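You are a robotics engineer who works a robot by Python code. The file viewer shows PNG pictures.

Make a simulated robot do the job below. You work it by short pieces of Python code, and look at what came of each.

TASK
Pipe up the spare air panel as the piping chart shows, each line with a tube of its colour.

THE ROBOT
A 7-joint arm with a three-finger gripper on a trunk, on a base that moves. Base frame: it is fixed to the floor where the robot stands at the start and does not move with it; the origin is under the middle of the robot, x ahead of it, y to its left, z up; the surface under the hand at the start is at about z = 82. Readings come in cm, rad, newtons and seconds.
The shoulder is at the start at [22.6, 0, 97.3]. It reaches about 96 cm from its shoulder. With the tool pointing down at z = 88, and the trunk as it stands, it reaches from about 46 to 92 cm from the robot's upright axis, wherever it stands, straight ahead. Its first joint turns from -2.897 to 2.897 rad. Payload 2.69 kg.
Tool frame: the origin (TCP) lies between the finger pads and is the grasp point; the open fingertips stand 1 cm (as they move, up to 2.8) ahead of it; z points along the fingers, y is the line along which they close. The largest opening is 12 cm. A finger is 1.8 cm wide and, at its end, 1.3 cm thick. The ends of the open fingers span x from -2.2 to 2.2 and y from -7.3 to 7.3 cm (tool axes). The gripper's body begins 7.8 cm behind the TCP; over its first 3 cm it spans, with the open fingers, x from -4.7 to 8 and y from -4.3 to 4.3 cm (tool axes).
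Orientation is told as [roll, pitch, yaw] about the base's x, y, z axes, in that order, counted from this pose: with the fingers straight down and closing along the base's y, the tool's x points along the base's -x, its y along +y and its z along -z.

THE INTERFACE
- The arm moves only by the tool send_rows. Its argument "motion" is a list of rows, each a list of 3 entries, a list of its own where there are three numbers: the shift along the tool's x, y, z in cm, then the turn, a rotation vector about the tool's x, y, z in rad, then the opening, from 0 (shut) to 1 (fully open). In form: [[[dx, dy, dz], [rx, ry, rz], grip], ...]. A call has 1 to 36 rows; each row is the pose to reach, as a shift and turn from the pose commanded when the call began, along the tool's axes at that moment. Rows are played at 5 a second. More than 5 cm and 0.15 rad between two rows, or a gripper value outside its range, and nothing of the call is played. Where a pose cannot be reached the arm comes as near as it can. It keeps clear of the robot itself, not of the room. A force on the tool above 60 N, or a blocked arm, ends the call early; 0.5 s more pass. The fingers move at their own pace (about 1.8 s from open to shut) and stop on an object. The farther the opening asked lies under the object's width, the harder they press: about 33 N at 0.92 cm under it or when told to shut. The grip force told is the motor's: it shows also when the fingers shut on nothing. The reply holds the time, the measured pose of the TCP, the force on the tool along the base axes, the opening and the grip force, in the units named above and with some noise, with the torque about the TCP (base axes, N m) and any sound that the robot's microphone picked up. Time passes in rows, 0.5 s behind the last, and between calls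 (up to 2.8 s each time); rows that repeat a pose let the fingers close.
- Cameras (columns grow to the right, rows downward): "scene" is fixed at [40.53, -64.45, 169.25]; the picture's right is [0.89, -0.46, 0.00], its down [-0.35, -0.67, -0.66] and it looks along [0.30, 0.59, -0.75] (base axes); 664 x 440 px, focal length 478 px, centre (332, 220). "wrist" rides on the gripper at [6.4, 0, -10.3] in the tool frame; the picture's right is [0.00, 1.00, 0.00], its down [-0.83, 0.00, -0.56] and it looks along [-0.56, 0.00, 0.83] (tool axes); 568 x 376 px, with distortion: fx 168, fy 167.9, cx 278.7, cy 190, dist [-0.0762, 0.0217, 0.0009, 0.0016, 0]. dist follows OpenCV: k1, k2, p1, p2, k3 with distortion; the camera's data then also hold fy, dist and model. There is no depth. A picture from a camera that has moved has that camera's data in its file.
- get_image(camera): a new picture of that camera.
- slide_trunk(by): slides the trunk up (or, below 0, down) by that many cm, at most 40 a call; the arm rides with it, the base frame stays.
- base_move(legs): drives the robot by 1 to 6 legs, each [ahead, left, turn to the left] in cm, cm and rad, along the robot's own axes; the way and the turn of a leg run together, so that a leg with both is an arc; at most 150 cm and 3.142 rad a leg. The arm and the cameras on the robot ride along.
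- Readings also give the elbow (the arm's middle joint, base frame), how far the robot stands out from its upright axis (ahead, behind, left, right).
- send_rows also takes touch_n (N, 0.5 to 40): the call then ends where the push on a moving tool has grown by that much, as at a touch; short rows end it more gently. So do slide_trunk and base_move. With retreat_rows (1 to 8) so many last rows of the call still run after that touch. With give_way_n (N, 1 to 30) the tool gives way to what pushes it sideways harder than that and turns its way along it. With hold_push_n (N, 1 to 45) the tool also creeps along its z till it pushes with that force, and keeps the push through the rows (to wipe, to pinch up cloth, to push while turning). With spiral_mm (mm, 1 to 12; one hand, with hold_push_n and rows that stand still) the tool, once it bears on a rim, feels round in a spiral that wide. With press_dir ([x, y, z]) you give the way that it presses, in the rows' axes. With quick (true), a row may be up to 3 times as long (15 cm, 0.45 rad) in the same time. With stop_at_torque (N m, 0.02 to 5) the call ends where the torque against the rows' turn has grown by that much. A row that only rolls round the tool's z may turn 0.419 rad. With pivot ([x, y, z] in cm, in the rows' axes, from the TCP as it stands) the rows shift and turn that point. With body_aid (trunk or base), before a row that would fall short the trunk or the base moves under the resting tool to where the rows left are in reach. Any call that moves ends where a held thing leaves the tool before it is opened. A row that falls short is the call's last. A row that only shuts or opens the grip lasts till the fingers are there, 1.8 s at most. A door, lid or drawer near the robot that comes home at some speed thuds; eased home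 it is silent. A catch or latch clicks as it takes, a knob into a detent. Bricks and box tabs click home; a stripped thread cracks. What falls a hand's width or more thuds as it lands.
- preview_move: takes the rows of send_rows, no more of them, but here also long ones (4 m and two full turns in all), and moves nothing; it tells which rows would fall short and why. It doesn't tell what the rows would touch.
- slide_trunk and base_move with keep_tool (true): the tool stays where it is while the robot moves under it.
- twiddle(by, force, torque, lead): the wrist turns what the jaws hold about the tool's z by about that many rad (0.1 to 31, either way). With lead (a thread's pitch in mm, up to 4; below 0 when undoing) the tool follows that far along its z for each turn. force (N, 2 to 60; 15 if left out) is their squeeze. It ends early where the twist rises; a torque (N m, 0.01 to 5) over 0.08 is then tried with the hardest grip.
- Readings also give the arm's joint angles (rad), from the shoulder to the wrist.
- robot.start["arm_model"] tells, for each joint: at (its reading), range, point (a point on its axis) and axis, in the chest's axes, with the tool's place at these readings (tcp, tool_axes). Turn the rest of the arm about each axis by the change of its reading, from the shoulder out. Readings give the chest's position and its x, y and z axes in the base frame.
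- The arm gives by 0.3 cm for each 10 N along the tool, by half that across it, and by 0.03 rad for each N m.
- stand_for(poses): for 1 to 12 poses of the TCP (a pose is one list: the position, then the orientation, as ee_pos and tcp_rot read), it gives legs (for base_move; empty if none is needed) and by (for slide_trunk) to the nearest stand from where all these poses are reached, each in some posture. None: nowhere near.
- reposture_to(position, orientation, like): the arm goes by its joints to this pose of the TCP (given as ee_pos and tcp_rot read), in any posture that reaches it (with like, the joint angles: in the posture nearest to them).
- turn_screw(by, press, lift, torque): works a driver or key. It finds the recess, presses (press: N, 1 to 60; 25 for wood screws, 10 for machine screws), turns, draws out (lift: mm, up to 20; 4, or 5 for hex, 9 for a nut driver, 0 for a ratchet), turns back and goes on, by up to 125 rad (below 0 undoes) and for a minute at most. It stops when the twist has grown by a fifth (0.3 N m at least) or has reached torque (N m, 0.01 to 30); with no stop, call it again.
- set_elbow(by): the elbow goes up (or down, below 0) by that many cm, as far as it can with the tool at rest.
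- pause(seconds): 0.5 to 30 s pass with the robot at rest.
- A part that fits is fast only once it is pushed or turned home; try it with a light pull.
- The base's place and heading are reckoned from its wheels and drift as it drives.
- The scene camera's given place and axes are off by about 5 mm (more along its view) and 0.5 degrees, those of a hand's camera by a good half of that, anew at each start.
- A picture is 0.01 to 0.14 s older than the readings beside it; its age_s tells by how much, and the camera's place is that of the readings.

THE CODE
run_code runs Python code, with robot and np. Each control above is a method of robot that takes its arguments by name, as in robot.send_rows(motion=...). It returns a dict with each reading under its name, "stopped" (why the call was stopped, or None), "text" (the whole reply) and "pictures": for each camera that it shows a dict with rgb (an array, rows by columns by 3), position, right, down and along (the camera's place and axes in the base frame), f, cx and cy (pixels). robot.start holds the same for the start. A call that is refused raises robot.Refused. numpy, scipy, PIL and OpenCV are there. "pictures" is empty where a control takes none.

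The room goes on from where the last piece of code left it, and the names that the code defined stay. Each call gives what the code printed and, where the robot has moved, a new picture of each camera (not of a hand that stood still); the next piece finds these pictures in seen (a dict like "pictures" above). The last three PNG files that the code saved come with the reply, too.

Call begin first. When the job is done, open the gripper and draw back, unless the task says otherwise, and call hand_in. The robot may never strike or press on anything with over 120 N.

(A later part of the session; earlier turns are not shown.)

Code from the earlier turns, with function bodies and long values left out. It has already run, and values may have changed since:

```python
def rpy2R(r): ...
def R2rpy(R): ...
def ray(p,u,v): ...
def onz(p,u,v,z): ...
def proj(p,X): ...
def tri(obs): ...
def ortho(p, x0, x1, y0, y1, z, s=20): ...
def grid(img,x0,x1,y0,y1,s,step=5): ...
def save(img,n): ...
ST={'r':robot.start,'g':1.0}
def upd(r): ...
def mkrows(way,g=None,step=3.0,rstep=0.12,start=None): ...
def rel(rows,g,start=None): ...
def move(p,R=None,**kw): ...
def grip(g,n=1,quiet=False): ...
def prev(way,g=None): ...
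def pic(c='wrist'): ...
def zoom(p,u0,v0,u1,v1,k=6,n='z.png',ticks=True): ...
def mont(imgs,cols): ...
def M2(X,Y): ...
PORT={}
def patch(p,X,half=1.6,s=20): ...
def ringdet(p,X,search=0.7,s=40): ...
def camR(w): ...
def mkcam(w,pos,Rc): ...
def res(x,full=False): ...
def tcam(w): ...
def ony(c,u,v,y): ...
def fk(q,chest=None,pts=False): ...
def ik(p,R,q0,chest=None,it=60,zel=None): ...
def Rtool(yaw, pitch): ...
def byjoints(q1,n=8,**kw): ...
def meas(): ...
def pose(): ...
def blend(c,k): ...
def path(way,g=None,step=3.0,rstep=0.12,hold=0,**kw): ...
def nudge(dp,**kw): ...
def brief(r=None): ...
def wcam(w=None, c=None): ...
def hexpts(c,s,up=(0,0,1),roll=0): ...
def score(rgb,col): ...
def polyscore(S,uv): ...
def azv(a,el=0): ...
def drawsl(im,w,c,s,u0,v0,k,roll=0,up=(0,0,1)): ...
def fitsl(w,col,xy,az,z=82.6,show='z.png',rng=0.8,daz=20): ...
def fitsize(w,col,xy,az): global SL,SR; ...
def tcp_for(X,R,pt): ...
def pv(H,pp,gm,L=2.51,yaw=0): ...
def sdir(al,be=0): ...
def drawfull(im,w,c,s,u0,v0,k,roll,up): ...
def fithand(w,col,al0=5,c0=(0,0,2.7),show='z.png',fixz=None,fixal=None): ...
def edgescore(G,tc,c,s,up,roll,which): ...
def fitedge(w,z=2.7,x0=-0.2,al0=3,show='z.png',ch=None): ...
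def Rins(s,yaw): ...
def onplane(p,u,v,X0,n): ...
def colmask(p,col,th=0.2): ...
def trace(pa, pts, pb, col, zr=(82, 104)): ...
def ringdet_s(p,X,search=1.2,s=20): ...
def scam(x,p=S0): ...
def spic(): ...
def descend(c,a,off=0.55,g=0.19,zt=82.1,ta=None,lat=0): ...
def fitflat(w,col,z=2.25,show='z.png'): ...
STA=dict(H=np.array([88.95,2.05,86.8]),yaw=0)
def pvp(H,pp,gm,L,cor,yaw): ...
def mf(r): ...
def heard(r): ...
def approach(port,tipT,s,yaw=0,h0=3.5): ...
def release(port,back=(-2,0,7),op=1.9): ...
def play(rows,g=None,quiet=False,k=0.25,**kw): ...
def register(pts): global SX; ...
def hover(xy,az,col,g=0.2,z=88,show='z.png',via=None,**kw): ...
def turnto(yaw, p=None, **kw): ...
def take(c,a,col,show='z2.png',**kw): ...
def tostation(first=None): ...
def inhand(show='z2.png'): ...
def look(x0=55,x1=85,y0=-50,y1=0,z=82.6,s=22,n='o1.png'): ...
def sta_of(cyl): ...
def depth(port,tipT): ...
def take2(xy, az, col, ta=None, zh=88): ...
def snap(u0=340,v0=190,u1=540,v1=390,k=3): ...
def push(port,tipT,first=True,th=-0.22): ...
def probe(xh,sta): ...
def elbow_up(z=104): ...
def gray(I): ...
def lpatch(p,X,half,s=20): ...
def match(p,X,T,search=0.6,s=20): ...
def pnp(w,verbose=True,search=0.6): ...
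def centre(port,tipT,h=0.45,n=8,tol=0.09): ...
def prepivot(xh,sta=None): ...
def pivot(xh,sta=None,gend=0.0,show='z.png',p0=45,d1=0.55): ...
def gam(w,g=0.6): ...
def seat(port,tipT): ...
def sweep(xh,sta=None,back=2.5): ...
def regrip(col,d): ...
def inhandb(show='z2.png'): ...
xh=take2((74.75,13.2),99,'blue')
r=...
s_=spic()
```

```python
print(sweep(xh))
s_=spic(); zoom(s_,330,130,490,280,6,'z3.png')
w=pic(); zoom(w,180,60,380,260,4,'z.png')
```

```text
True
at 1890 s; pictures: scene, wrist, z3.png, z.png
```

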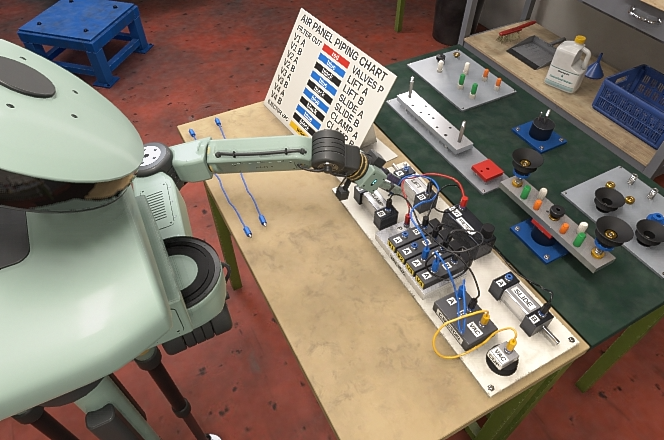

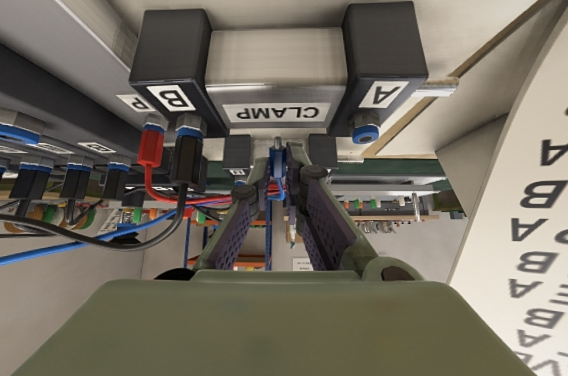

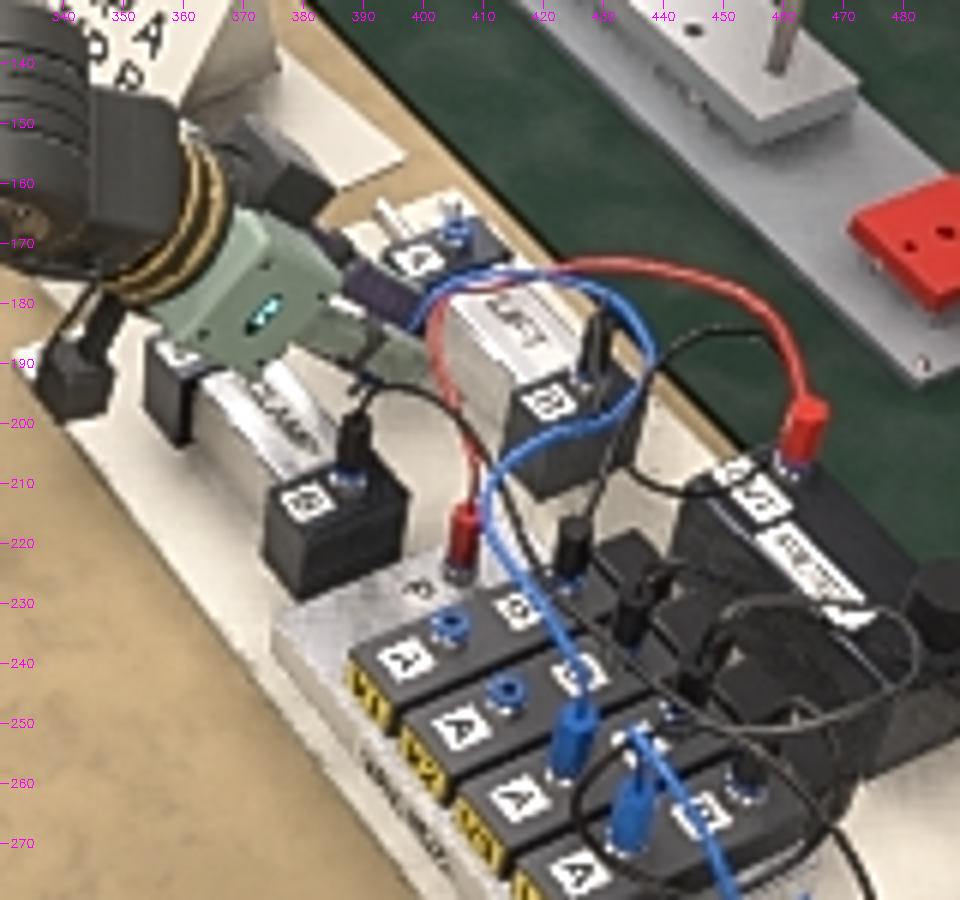

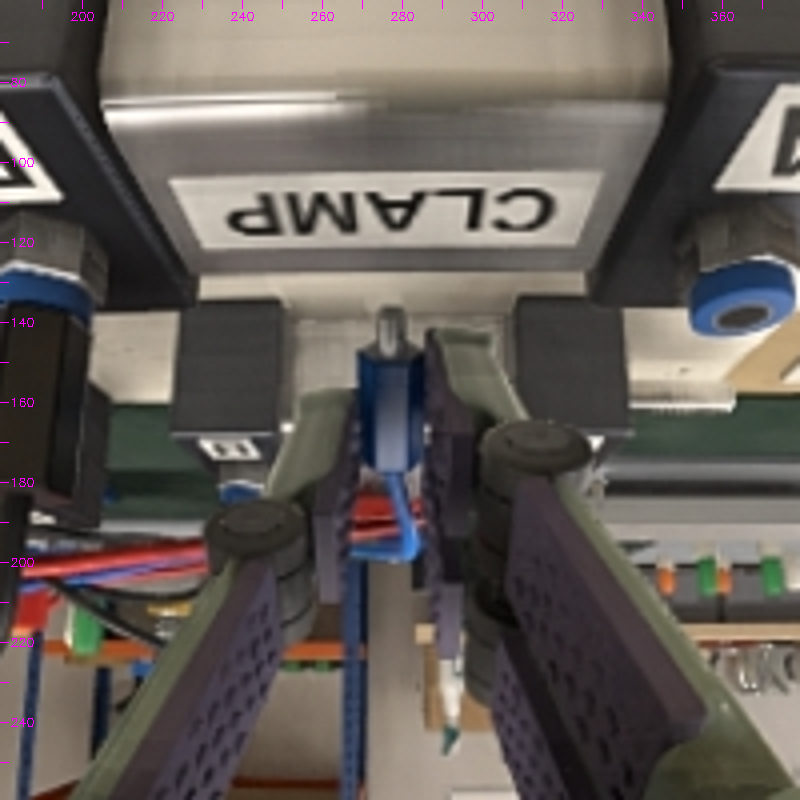

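```python
ok=pivot(xh,low=True); print(ok)
if ok:
    grip(0,2); move((88,3,101),Rtool(0,0),step=1.5,touch_n=5,quiet=True); tipT,s=inhandb(); print(tipT,s,ST['r']['opening'])
    r=path([((84,3,108),Rtool(-30,0)),((72,2,105),Rtool(-55,0)),((62,2,96),Rtool(-50,0))],step=2,touch_n=5,quiet=True); print(r['stopped'],r['ft_force'])
s_=spic(); zoom(s_,250,130,500,330,4,'z3.png')
```

```text
pv [89.69, 1.92, 90.33] [ 4.05 -0.48  0.06] 1.27 15.4 elbow z 107.72
  pv [90.64, 1.95, 90.34] [ 7.84 -0.21  0.29] 1.27 15.1 elbow z 110.23
  pv [89.86, 2.07, 90.85] [ 5.53 -0.17  0.33] 1.27 14.7 elbow z 110.4
  pv [88.8, 2.08, 91.12] [ 4.33 -0.45  0.24] 1.15 11.6 elbow z 110.38
True
t 1906.0 pos [89.62, 1.96, 92.6] rot [0.005, 0.0, 0.006] F [0.4, 0.5, -0.8] T [0.0, -0.02, -0.03] open 1.1 gf 33.2 q [-1.18, 1.81, 1.46, 1.54, -1.8, -1.69, -0.4]
   > mean force: [0.16, 0.03, -0.08]
hand c [0.07 0.02 2.45] al -1.0 tip [0.03 0.02 4.65] score 435.4
in groove, z 2.59
[0.         0.01732907 4.78846847] [0. 0. 1.] 1.1
None [-0.1, 0.1, -0.1]
at 1924 s; pictures: scene, wrist, z.png, z2.png, z3.png
```

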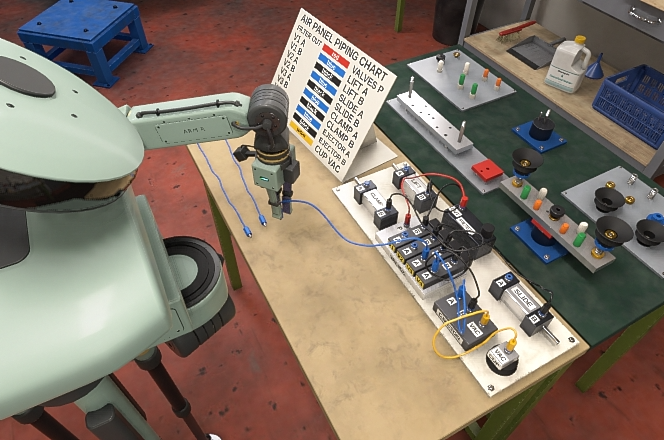

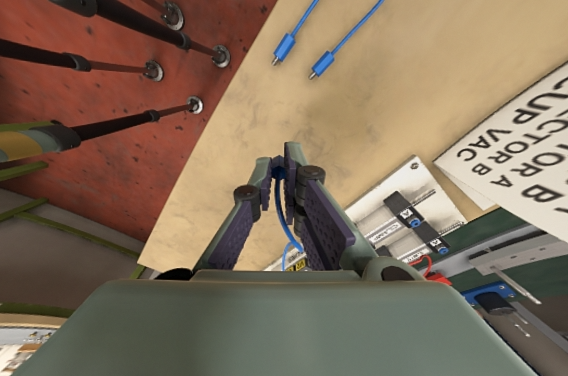

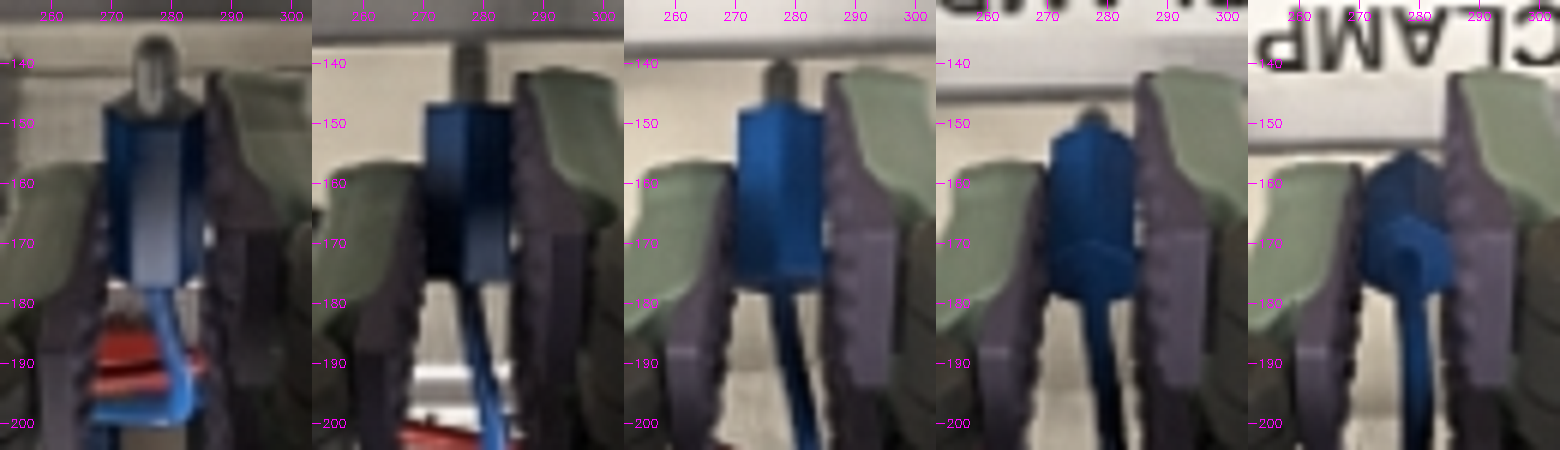

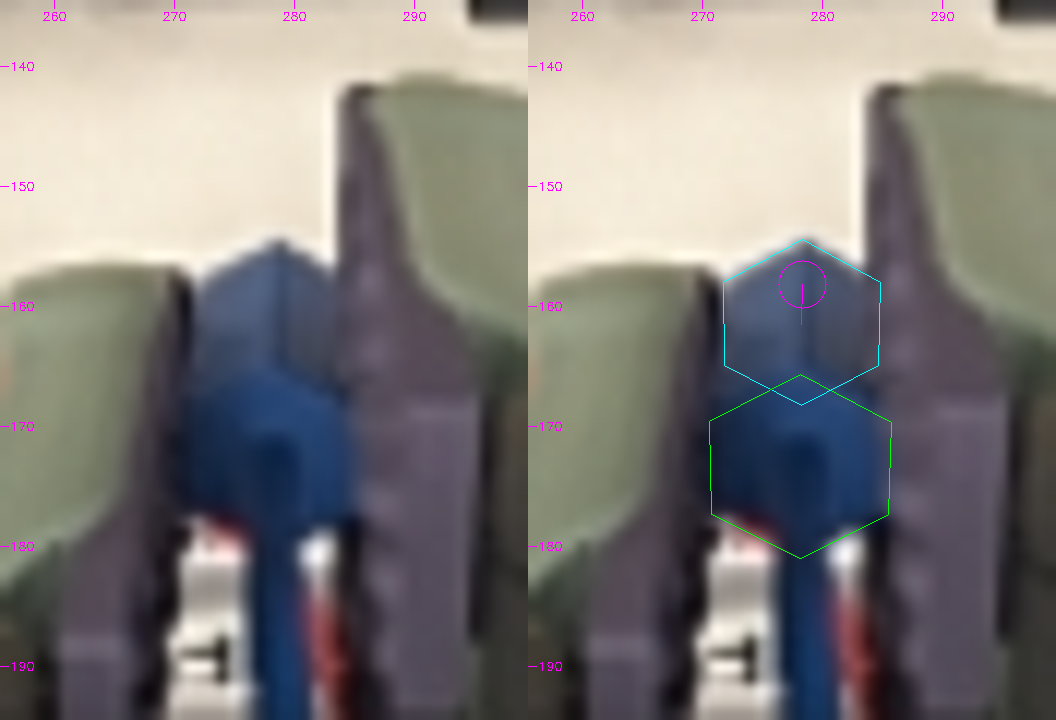

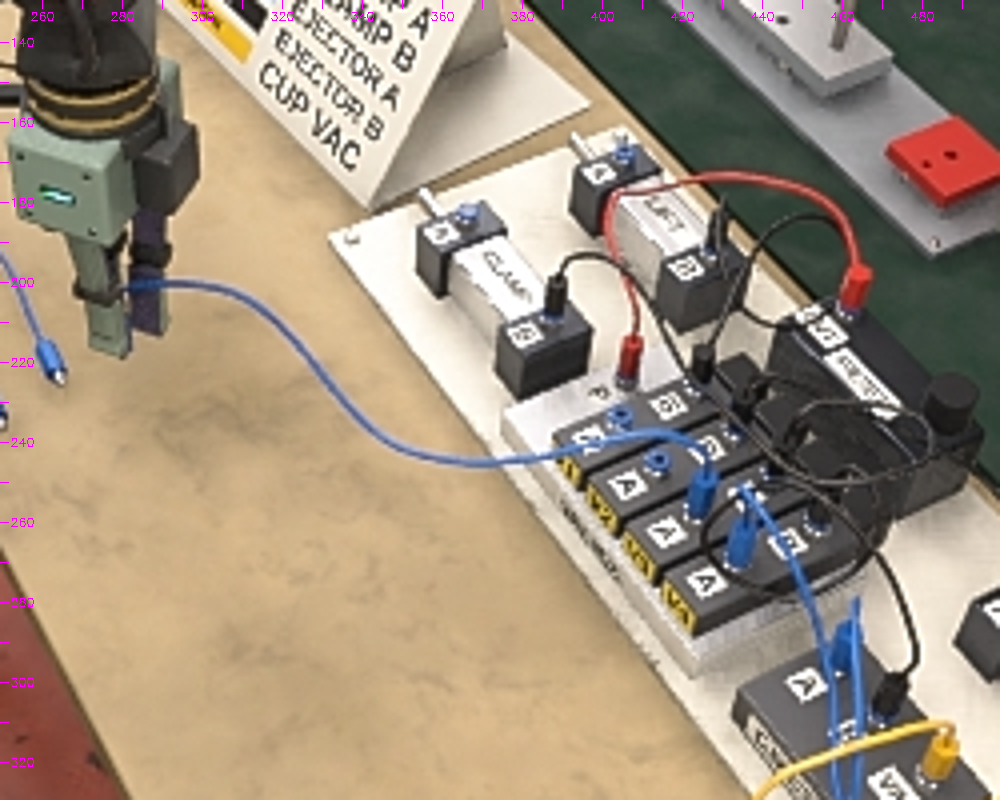

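```python
port='CLAMP A'; yaw=-175; R=Rins(s,yaw)
way=[((67,-2,95),Rtool(-100,0)),((75,2,97),Rtool(-150,0)),((81,6,99),Rtool(-172,0)),(tcp_for(PORT[port]+[0,0,4],R,tipT),R)]
t=prev(way+[(tcp_for(PORT[port]+[0,0,-1.2],R,tipT),R)])
if 'every row' in t['text']:
    r=path(way,step=2,rstep=0.12,touch_n=5,quiet=True); print(r['stopped'],r['joint angles'])
    print(approach(port,tipT,s,yaw))
    okc=centre(port,tipT); print(okc,ST['r']['ft_force'])
w=pic(); zoom(gam(w,0.8),210,80,350,220,6,'z.png')
s_=spic(); zoom(s_,270,130,500,330,4,'z3.png')
```

```text
every row is in reach
None [-1.258, 1.808, 1.344, 1.499, -1.798, -1.826, 2.754]
True
pnp rings 2 labels 5 dp [-0.08 -0.09 -0.  ] dr [ 0.0032 -0.009  -0.0001] res 0.15
  tip-port [-0.06 -0.08  0.86]
  tip-port [-0.13  0.07  0.66]
  tip-port [-0.03  0.01  0.43]
True [-0.5, -1.1, -0.3]
at 1940 s; pictures: scene, wrist, z.png, z3.png
```

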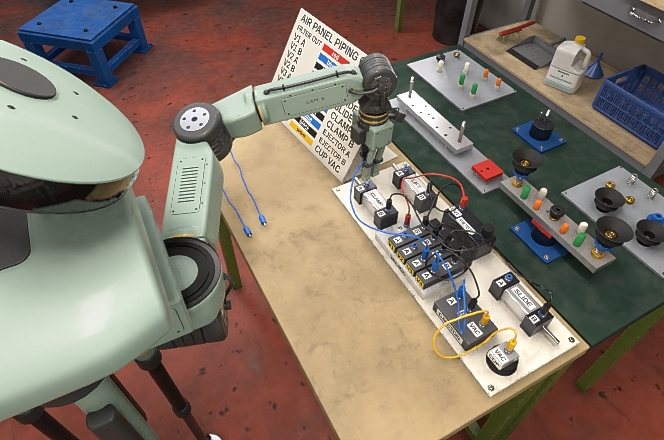

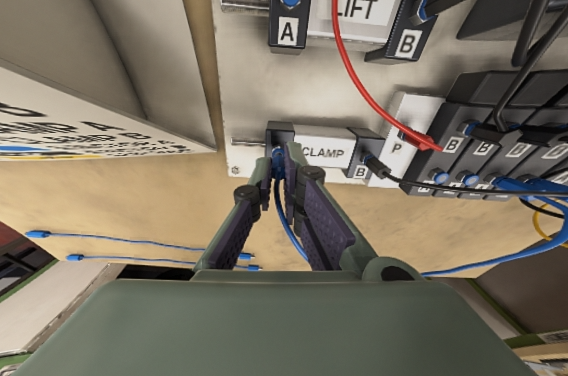

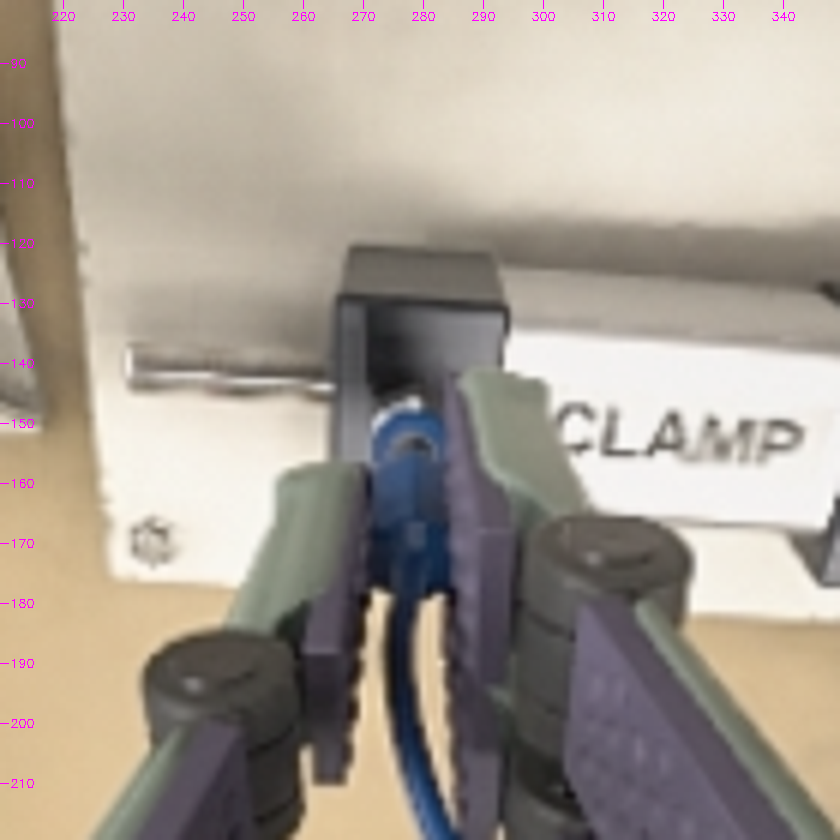

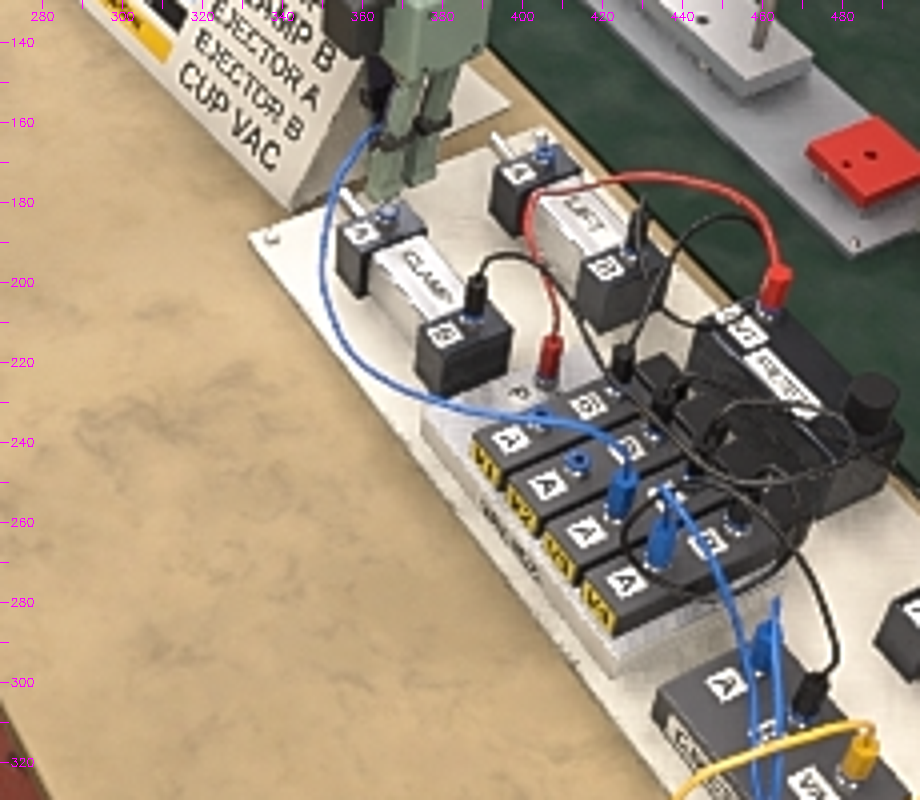

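```python
ok=push(port,tipT); print(ok)
if ok: print(release(port,back=(0,-1,9)))
s_=spic(); zoom(s_,270,130,500,330,4,'z3.png')
```

```text
first resistance [ 0.01  0.05 -0.38] [0.5, 1.6, 0.5] []
  push [-0.43  3.55  4.25] [ 0.01  0.05 -0.38]
  push [-0.66  3.8   7.01] [ 0.01  0.05 -0.5 ]
  push [-2.13  2.08  9.31] [ 0.01  0.05 -0.58]
  push [-0.46  3.39 10.26] [ 0.01  0.05 -0.6 ]
    ['heard: snap']
  push [-1.91  2.16  8.74] [-0.    0.05 -0.91]
  push [-1.85  2.58 11.85] [-0.    0.05 -1.04]
  push [-2.56  2.76 16.06] [-0.    0.05 -1.05]
  pull [ 0.76  2.45 -5.67] [-0.01  0.05 -1.02]
  snap ['heard: snap'] holds True
True
True
at 1961 s; pictures: scene, wrist, z3.png
```

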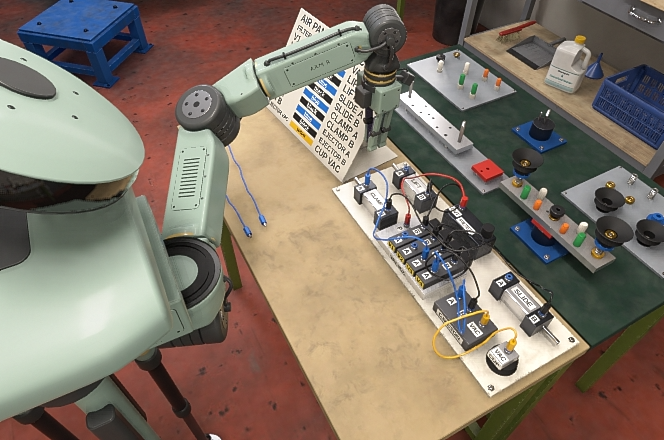

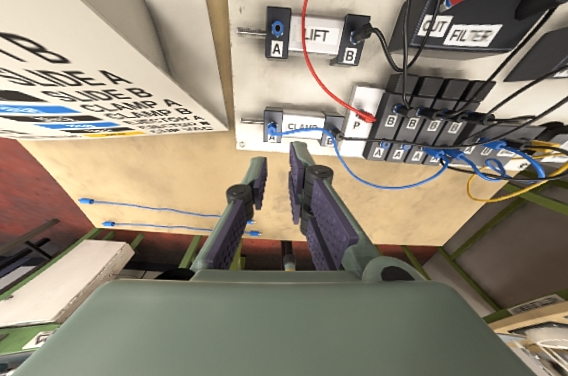

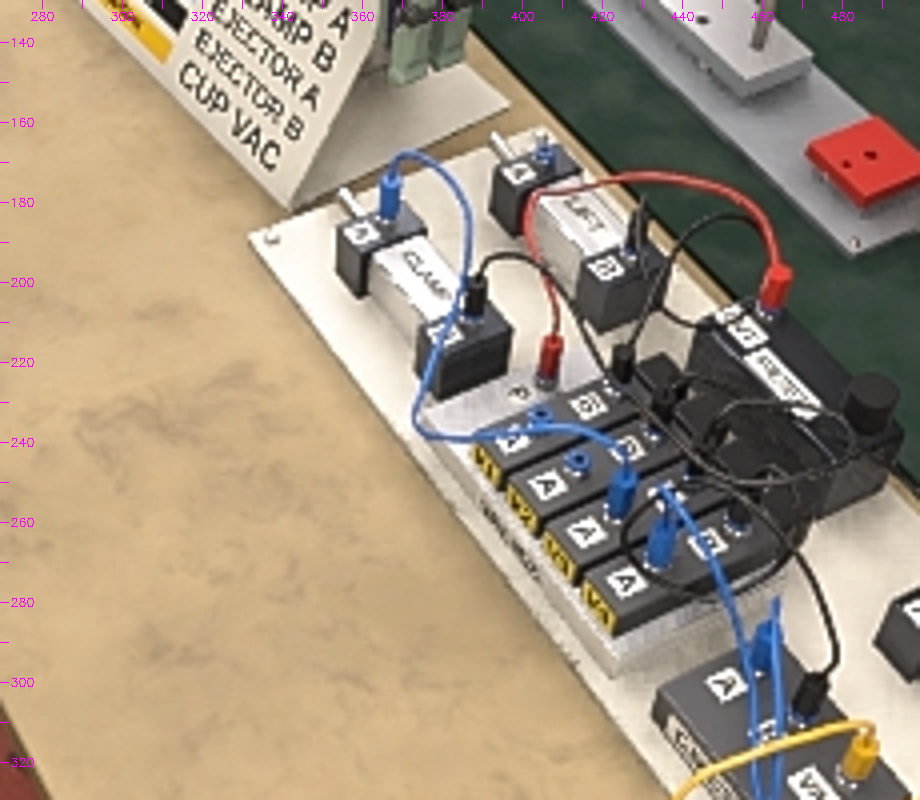

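```python
r=path([((80,-2,106),Rtool(-120,0)),((80,-6,106),Rtool(-60,0)),((84,-6,104),Rtool(0,0))],step=2.5,rstep=0.14,touch_n=5,quiet=True)
w=wcam(); s_=spic()
zoom(w,150,0,420,190,4,'z.png')
pts=[(372,168),(383,175),(386,190),(384,204),(379,215),(374,228),(376,238),(390,239),(404,236),(417,237),(424,241)]
out=trace(s_,pts,w,'blue')
```

```text
(372, 168) [[87.2, 5.9, 93.5]]
(383, 175) [[87.5, 1.6, 94.6], [83.0, -4.7, 101.9]]
(386, 190) [[86.8, -1.2, 92.7], [84.3, -4.6, 96.8], [81.4, -8.6, 101.7], [80.8, -9.4, 102.7], [80.5, -9.9, 103.2]]
(384, 204) [[85.1, -3.5, 91.0], [81.0, -9.1, 98.2], [79.5, -11.2, 100.9]]
(379, 215) [[85.4, -1.5, 85.1], [83.5, -4.3, 88.8], [81.9, -6.5, 91.9], [81.3, -7.3, 92.9], [81.0, -7.8, 93.6], [79.0, -10.6, 97.4]]
(374, 228) [[80.1, -7.7, 89.7]]
(376, 238) [[81.6, -6.7, 84.2], [79.4, -9.9, 89.0]]
(390, 239) [[80.3, -13.7, 92.3]]
(404, 236) [[85.8, -11.4, 87.7], [84.4, -13.0, 90.3], [83.9, -13.6, 91.1], [83.5, -14.0, 91.9], [82.3, -15.5, 94.1]]
(417, 237) [[89.7, -11.3, 85.2], [87.8, -13.4, 88.5], [86.8, -14.4, 90.2], [86.1, -15.2, 91.4], [84.3, -17.1, 94.5], [81.2, -20.5, 99.8], [80.2, -21.7, 101.7]]
(424, 241) [[90.7, -12.7, 84.7], [88.0, -15.6, 89.4], [87.5, -16.1, 90.3], [85.2, -18.4, 94.1], [82.5, -21.3, 98.8], [81.0, -22.8, 101.4]]
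at 1970 s; pictures: scene, wrist, z.png
```

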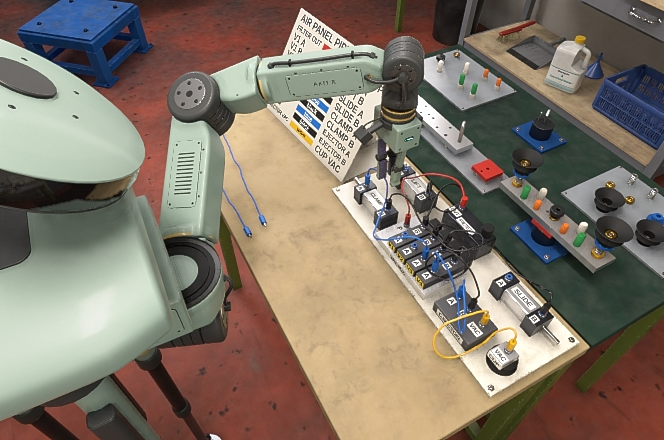

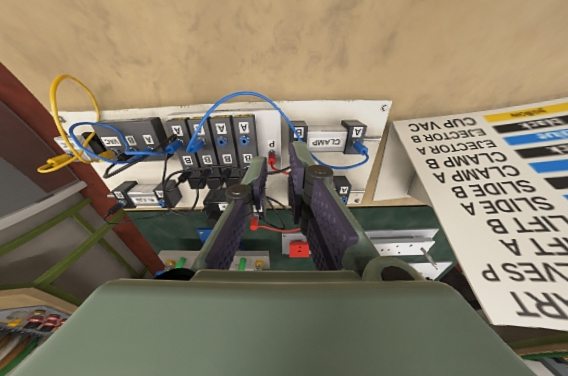

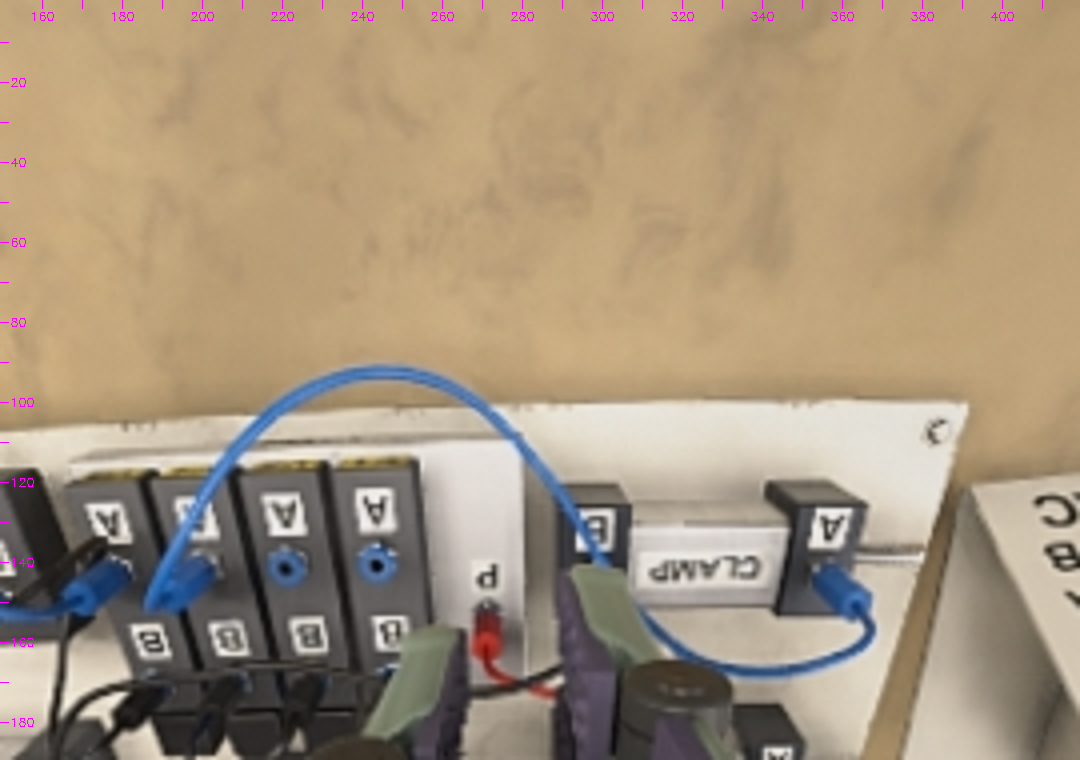

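```python
R=Rtool(0,0)
r=path([((91.5,2.5,101),R),((91,2.5,92.8),R)],g=0.02,step=1.5,touch_n=3,quiet=True); print(r['stopped'])
if not r['stopped']:
    r=path([((84,2.5,92.5),R),((79,2,90),R),((75,1.5,87),R)],step=0.8,touch_n=4,quiet=True); print(r['stopped'],r['ft_force'],r['ee_pos'])
s_=spic(); zoom(s_,290,130,470,290,5,'z3.png')
```

```text
None
t 1985.9 pos [75.95, 1.65, 87.5] rot [0.001, -0.004, -0.003] F [1.4, 0.2, 0.6] T [-0.02, 0.05, -0.05] open 0.32 gf 0.0 q [-1.55, 1.77, 1.44, 2.06, -1.8, -1.58, -0.52]
   > stopped in row 24: the force on the tool changed by as much as was asked; the commanded pose now lies on the row's line, as far along as the tool got
stopped in row 24: the force on the tool changed by as much as was asked; the commanded pose now lies on the row's line, as far along as the tool got [1.4, 0.2, 0.6] [75.95, 1.65, 87.5]
at 1986 s; pictures: scene, wrist, z3.png
```

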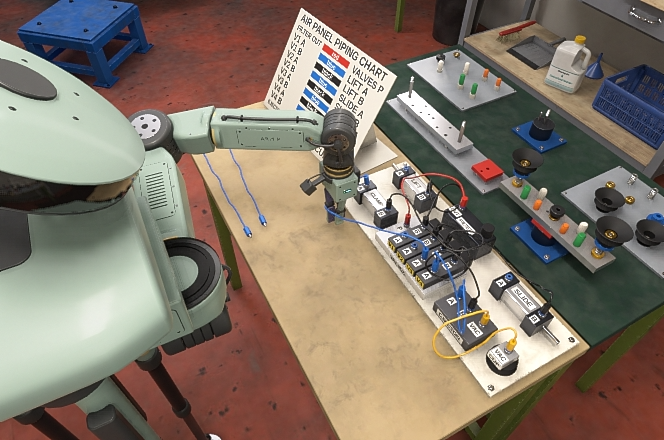

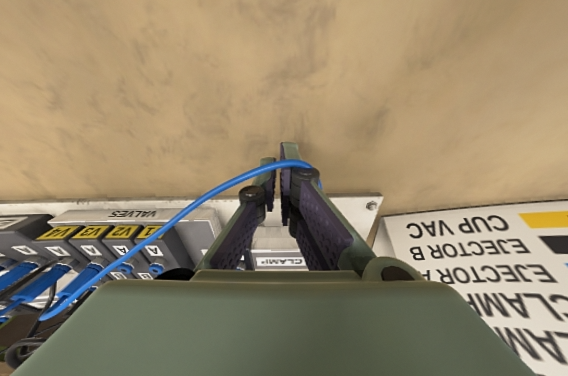

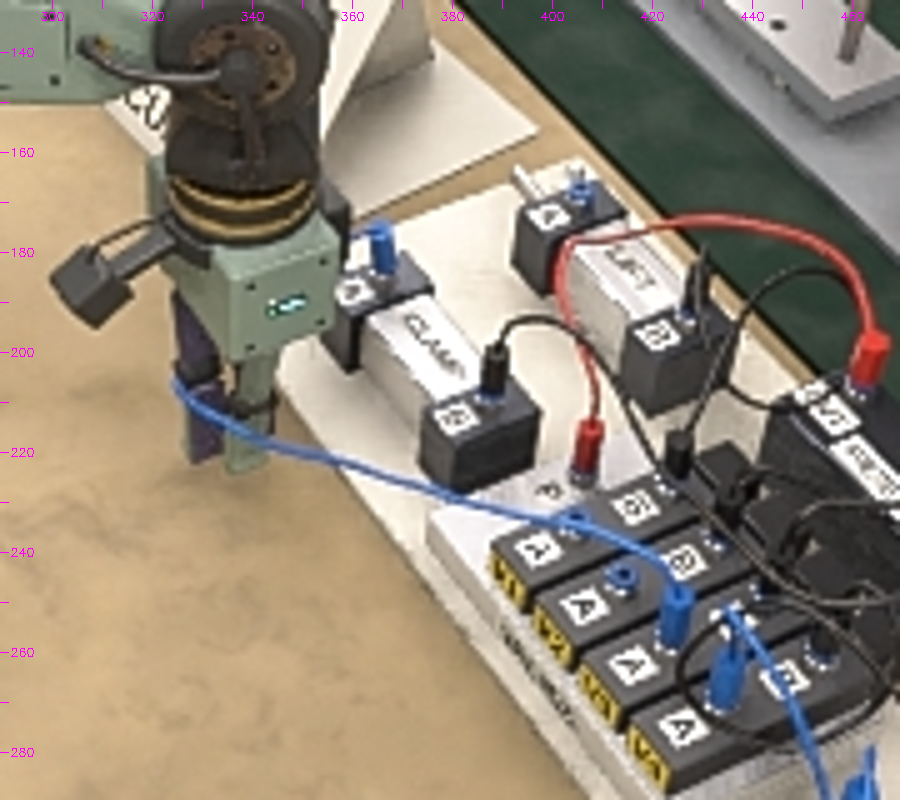

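```python
R=Rtool(0,0)
r=path([((77,1.5,87.3),R),((76.2,-5,87),R),((77.5,-5,88),R),((78.5,-5,94),R),((80,-5,102),R)],step=0.8,touch_n=3.5,quiet=True); print(r['stopped'],r['ft_force'],r['ee_pos'])
s_=spic(); zoom(s_,290,130,470,290,5,'z3.png')
```

```text
None [-0.1, 0.0, 0.3] [79.97, -4.97, 102.06]
at 1996 s; pictures: scene, wrist, z3.png
```

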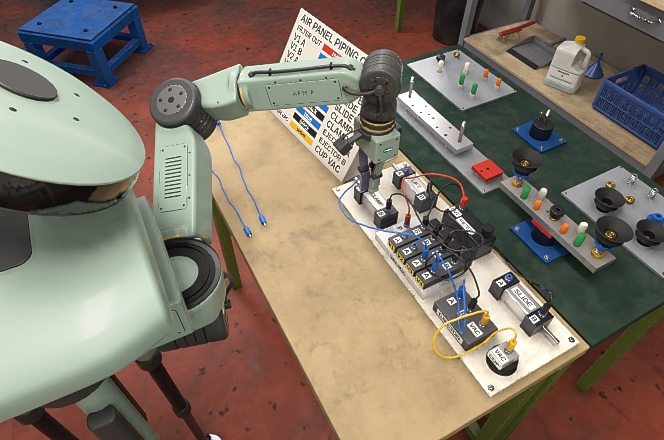

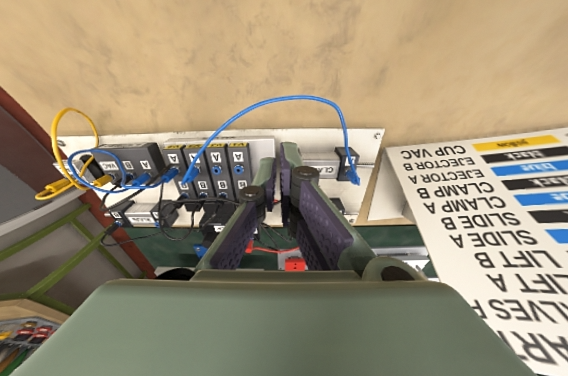

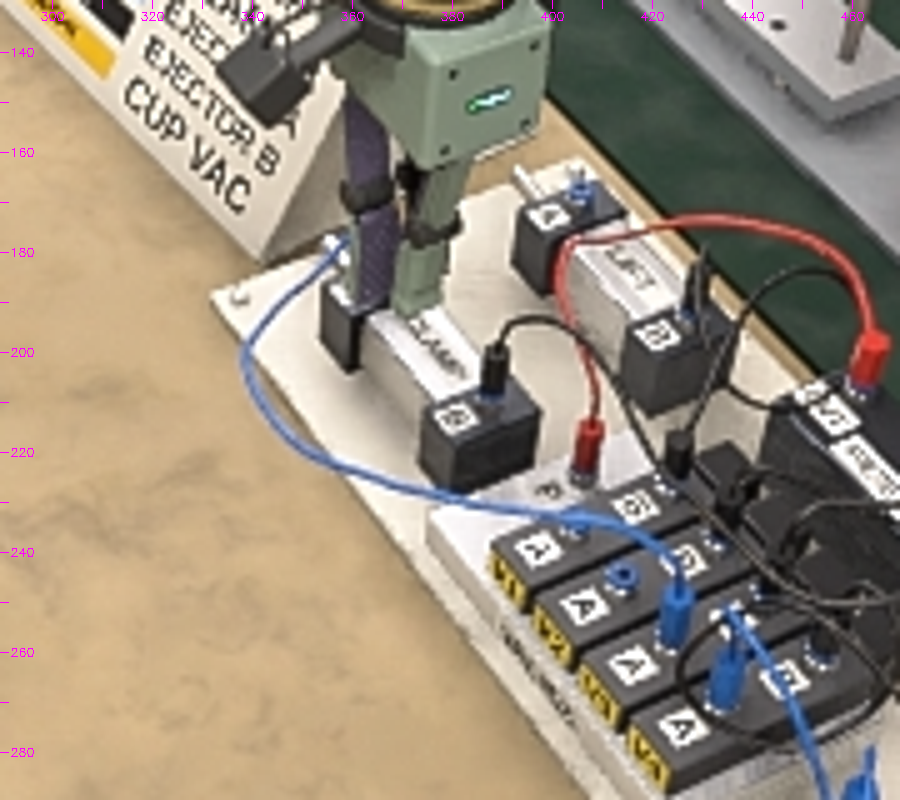

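```python
r=path([((70,4,102),Rtool(40,0)),((62,12,96),Rtool(87,0))],step=2.5,rstep=0.14,touch_n=6,quiet=True,g=0.25); print(r['joint angles'])
xh=take2((60.9,11.7),-93,'blue'); print(xh); print(brief())
```

```text
[-2.049, 1.906, 1.255, 2.096, -2.012, -1.669, -1.642]
sleeve [61.01 11.76 82.6 ] az -94.1 fill 0.87
touch z [60.94, 12.02, 84.88] True [0.5, 0.6, 1.0]
opening 1.4 21.5
in hand x 0.39 score 458
sleeve [61.04 11.76 82.6 ] az -93.5 fill 0.83
touch z [61.09, 12.43, 84.9] True [0.7, 0.2, 1.0]
opening 1.43 19.5
in hand x 0.59 score 460
in hand x 0.6 score 398
0.6000000000000008
t 2022.0 pos [61.08, 12.49, 87.02] rot [0.004, 0.002, 1.502] F [0.2, 0.2, 0.9] T [-0.02, 0.0, 0.0] open 1.43 gf 19.5 q [-2.07, 1.78, 1.43, 2.19, -1.82, -1.56, -1.64]
None
at 2022 s; pictures: scene, wrist, z.png, z2.png
```

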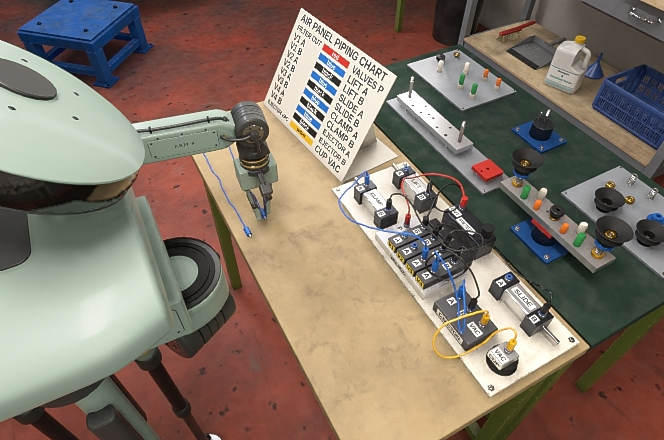

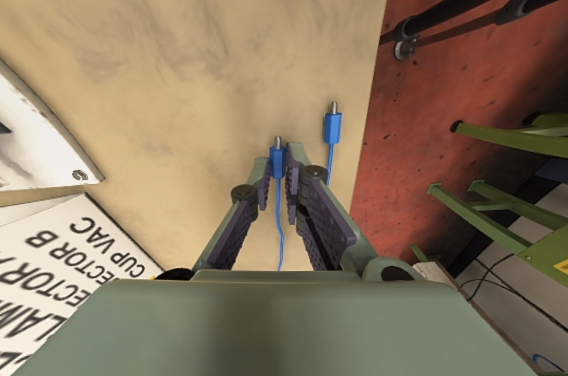

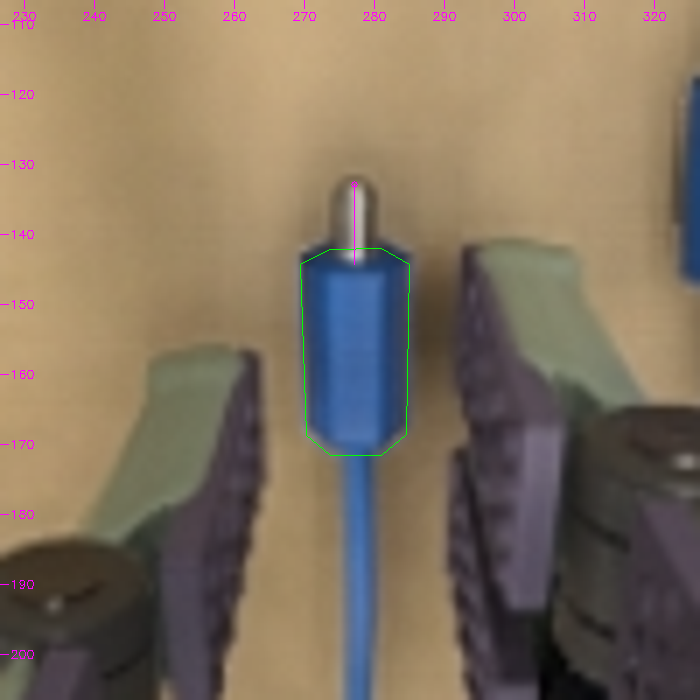

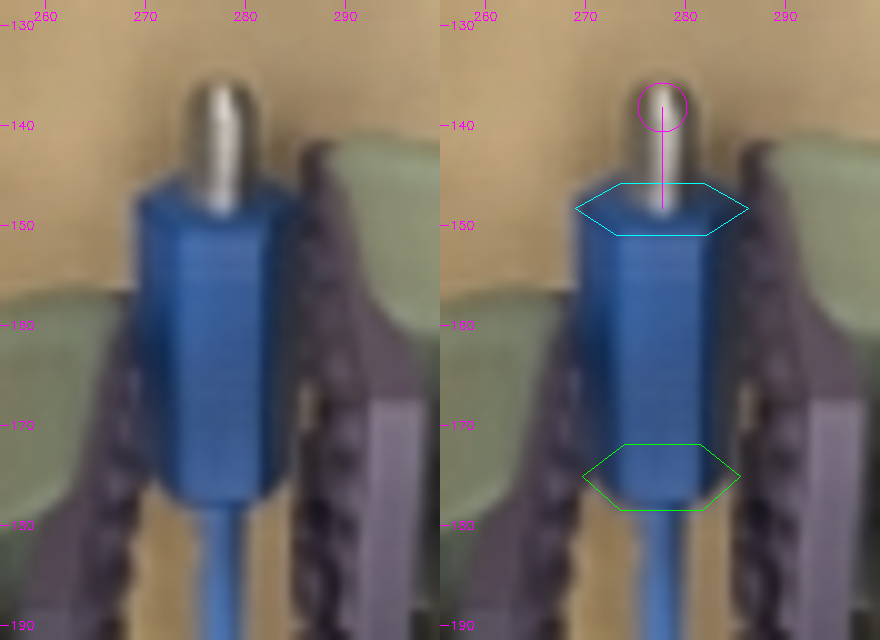

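```python
way=[((64,6,91),Rtool(86,0)),((69,-8,92),Rtool(85,0)),((70,-28,92),Rtool(75,0)),((69,-45,92),Rtool(60,0)),((69,-56,92),Rtool(55,0))]
t=prev(way)
if 'every row' in t['text']:
    r=path(way,step=2,touch_n=5,quiet=True); print(r['stopped'],r['joint angles'],r['elbow'])
```

```text
every row is in reach
None [-0.063, 1.908, 1.482, 1.798, -1.916, -1.583, -2.724] [72.49, -19.96, 114.35]
at 2051 s; pictures: scene, wrist
```

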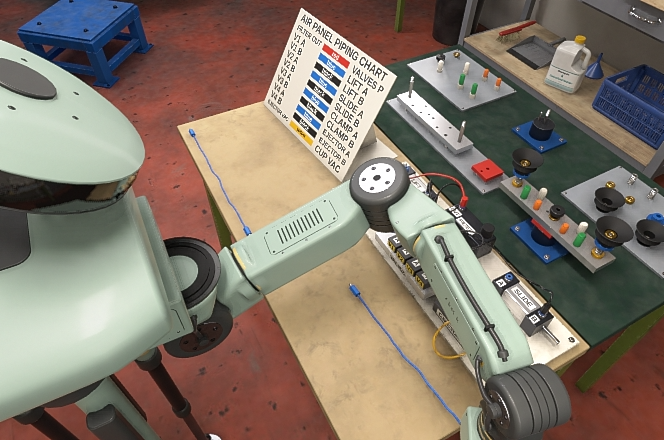

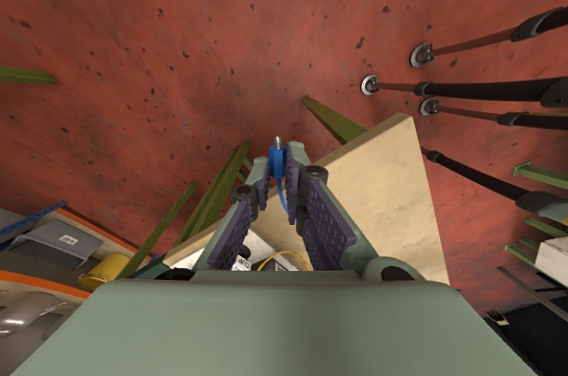

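```python
way=[((70,-48,102),Rtool(50,0)),((76,-34,113),Rtool(20,0)),((86,-16,114),Rtool(-40,0)),((95,-5,107),Rtool(-70,0)),((96,1,101),Rtool(-50,10)),((92,3,98.5),Rtool(-25,30)),((89.5,2,97),Rtool(0,45))]
r=path(way,step=2,rstep=0.12,touch_n=5,quiet=True); print(r['stopped'],r['elbow'])
s_=spic(); zoom(s_,300,120,520,340,5,'z3.png')
```

```text
None [42.31, 17.36, 101.51]
at 2086 s; pictures: scene, wrist, z3.png
```

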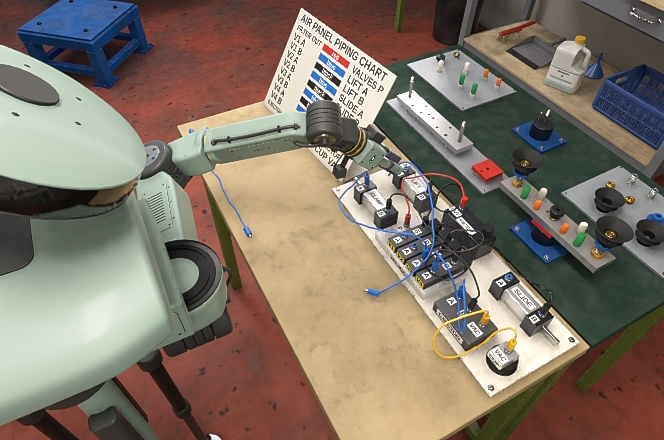

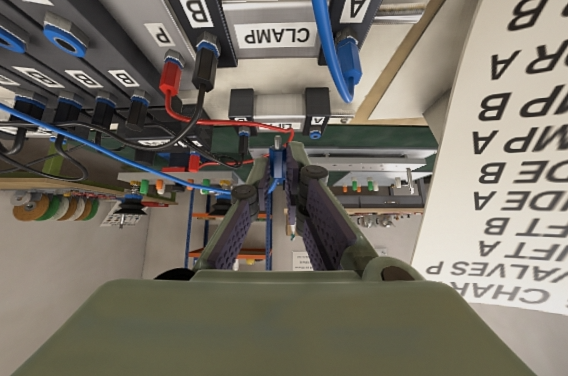

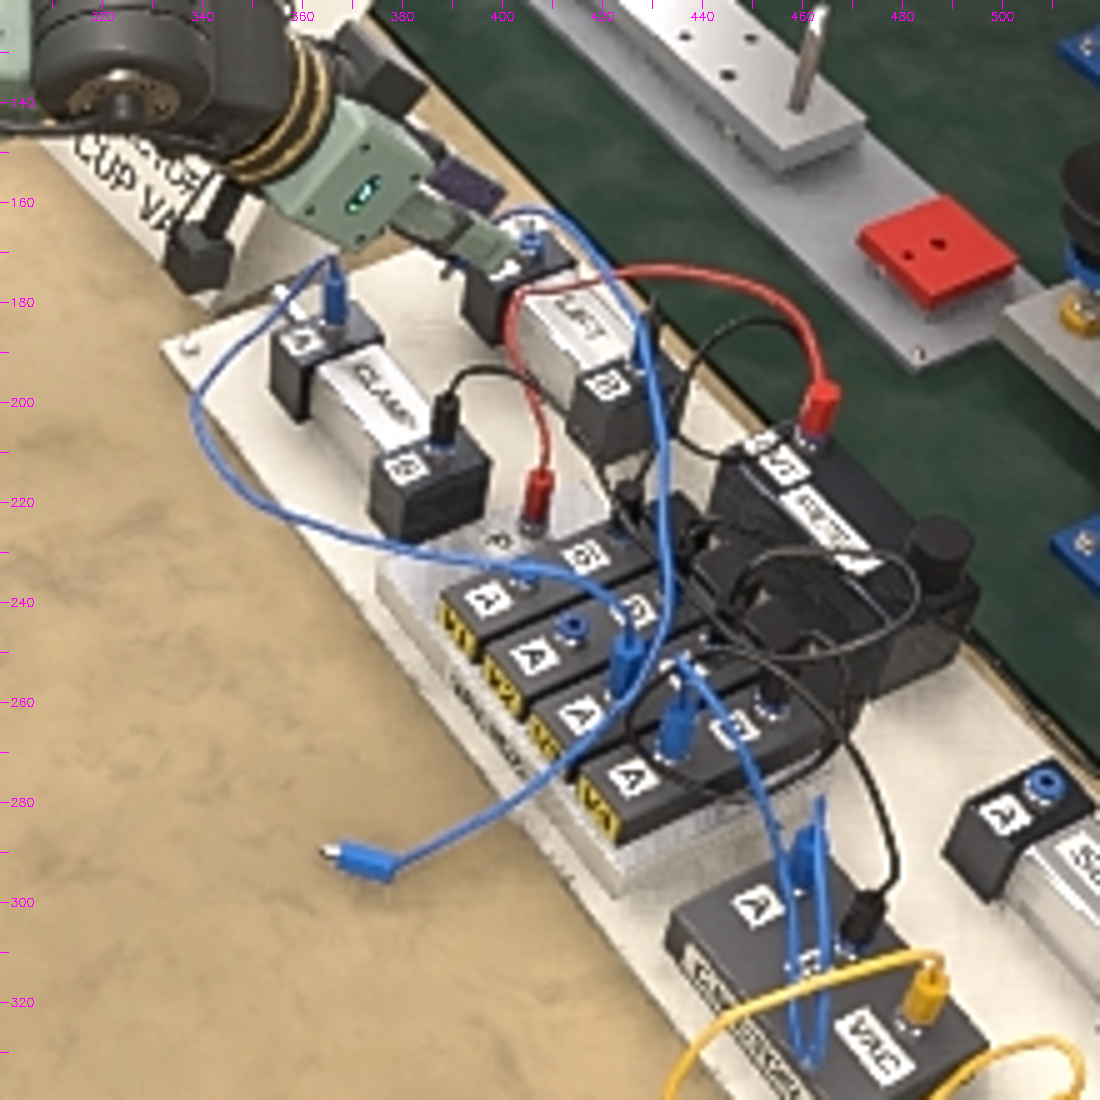

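```python
def sweep(xh,sta=None,back=2.0,fw=-1.0):
    sta=sta or STA; yaw=sta['yaw']; f=azv(yaw); Z=np.array([0,0,1.]); H=sta['H']
    cx=(0.9+(xh-1.2))/2-0.12; cor=np.array([cx,0,2.25]); L=xh+2.0-cx
    W=lambda dx,dz: pvp(H+dx*f+dz*Z,45,45,L,cor,yaw)
    for way in ([W(fw,4.5),W(fw,0.9)],[W(back,0.7)],[W(back,-0.3),W(1.2,-0.3)]):
        r=path(way,step=0.8,touch_n=4,quiet=True)
        if r['stopped']: print('stopped',r['ee_pos'],r['ft_force']); return False
    return True
elbow_up(106)
print(sweep(xh))
s_=spic(); zoom(s_,320,130,500,310,5,'z3.png')
w=pic(); zoom(w,180,60,380,260,4,'z.png')
```

```text
elbow [41.12, 17.52, 105.14] None
True
at 2093 s; pictures: scene, wrist, z3.png, z.png
```

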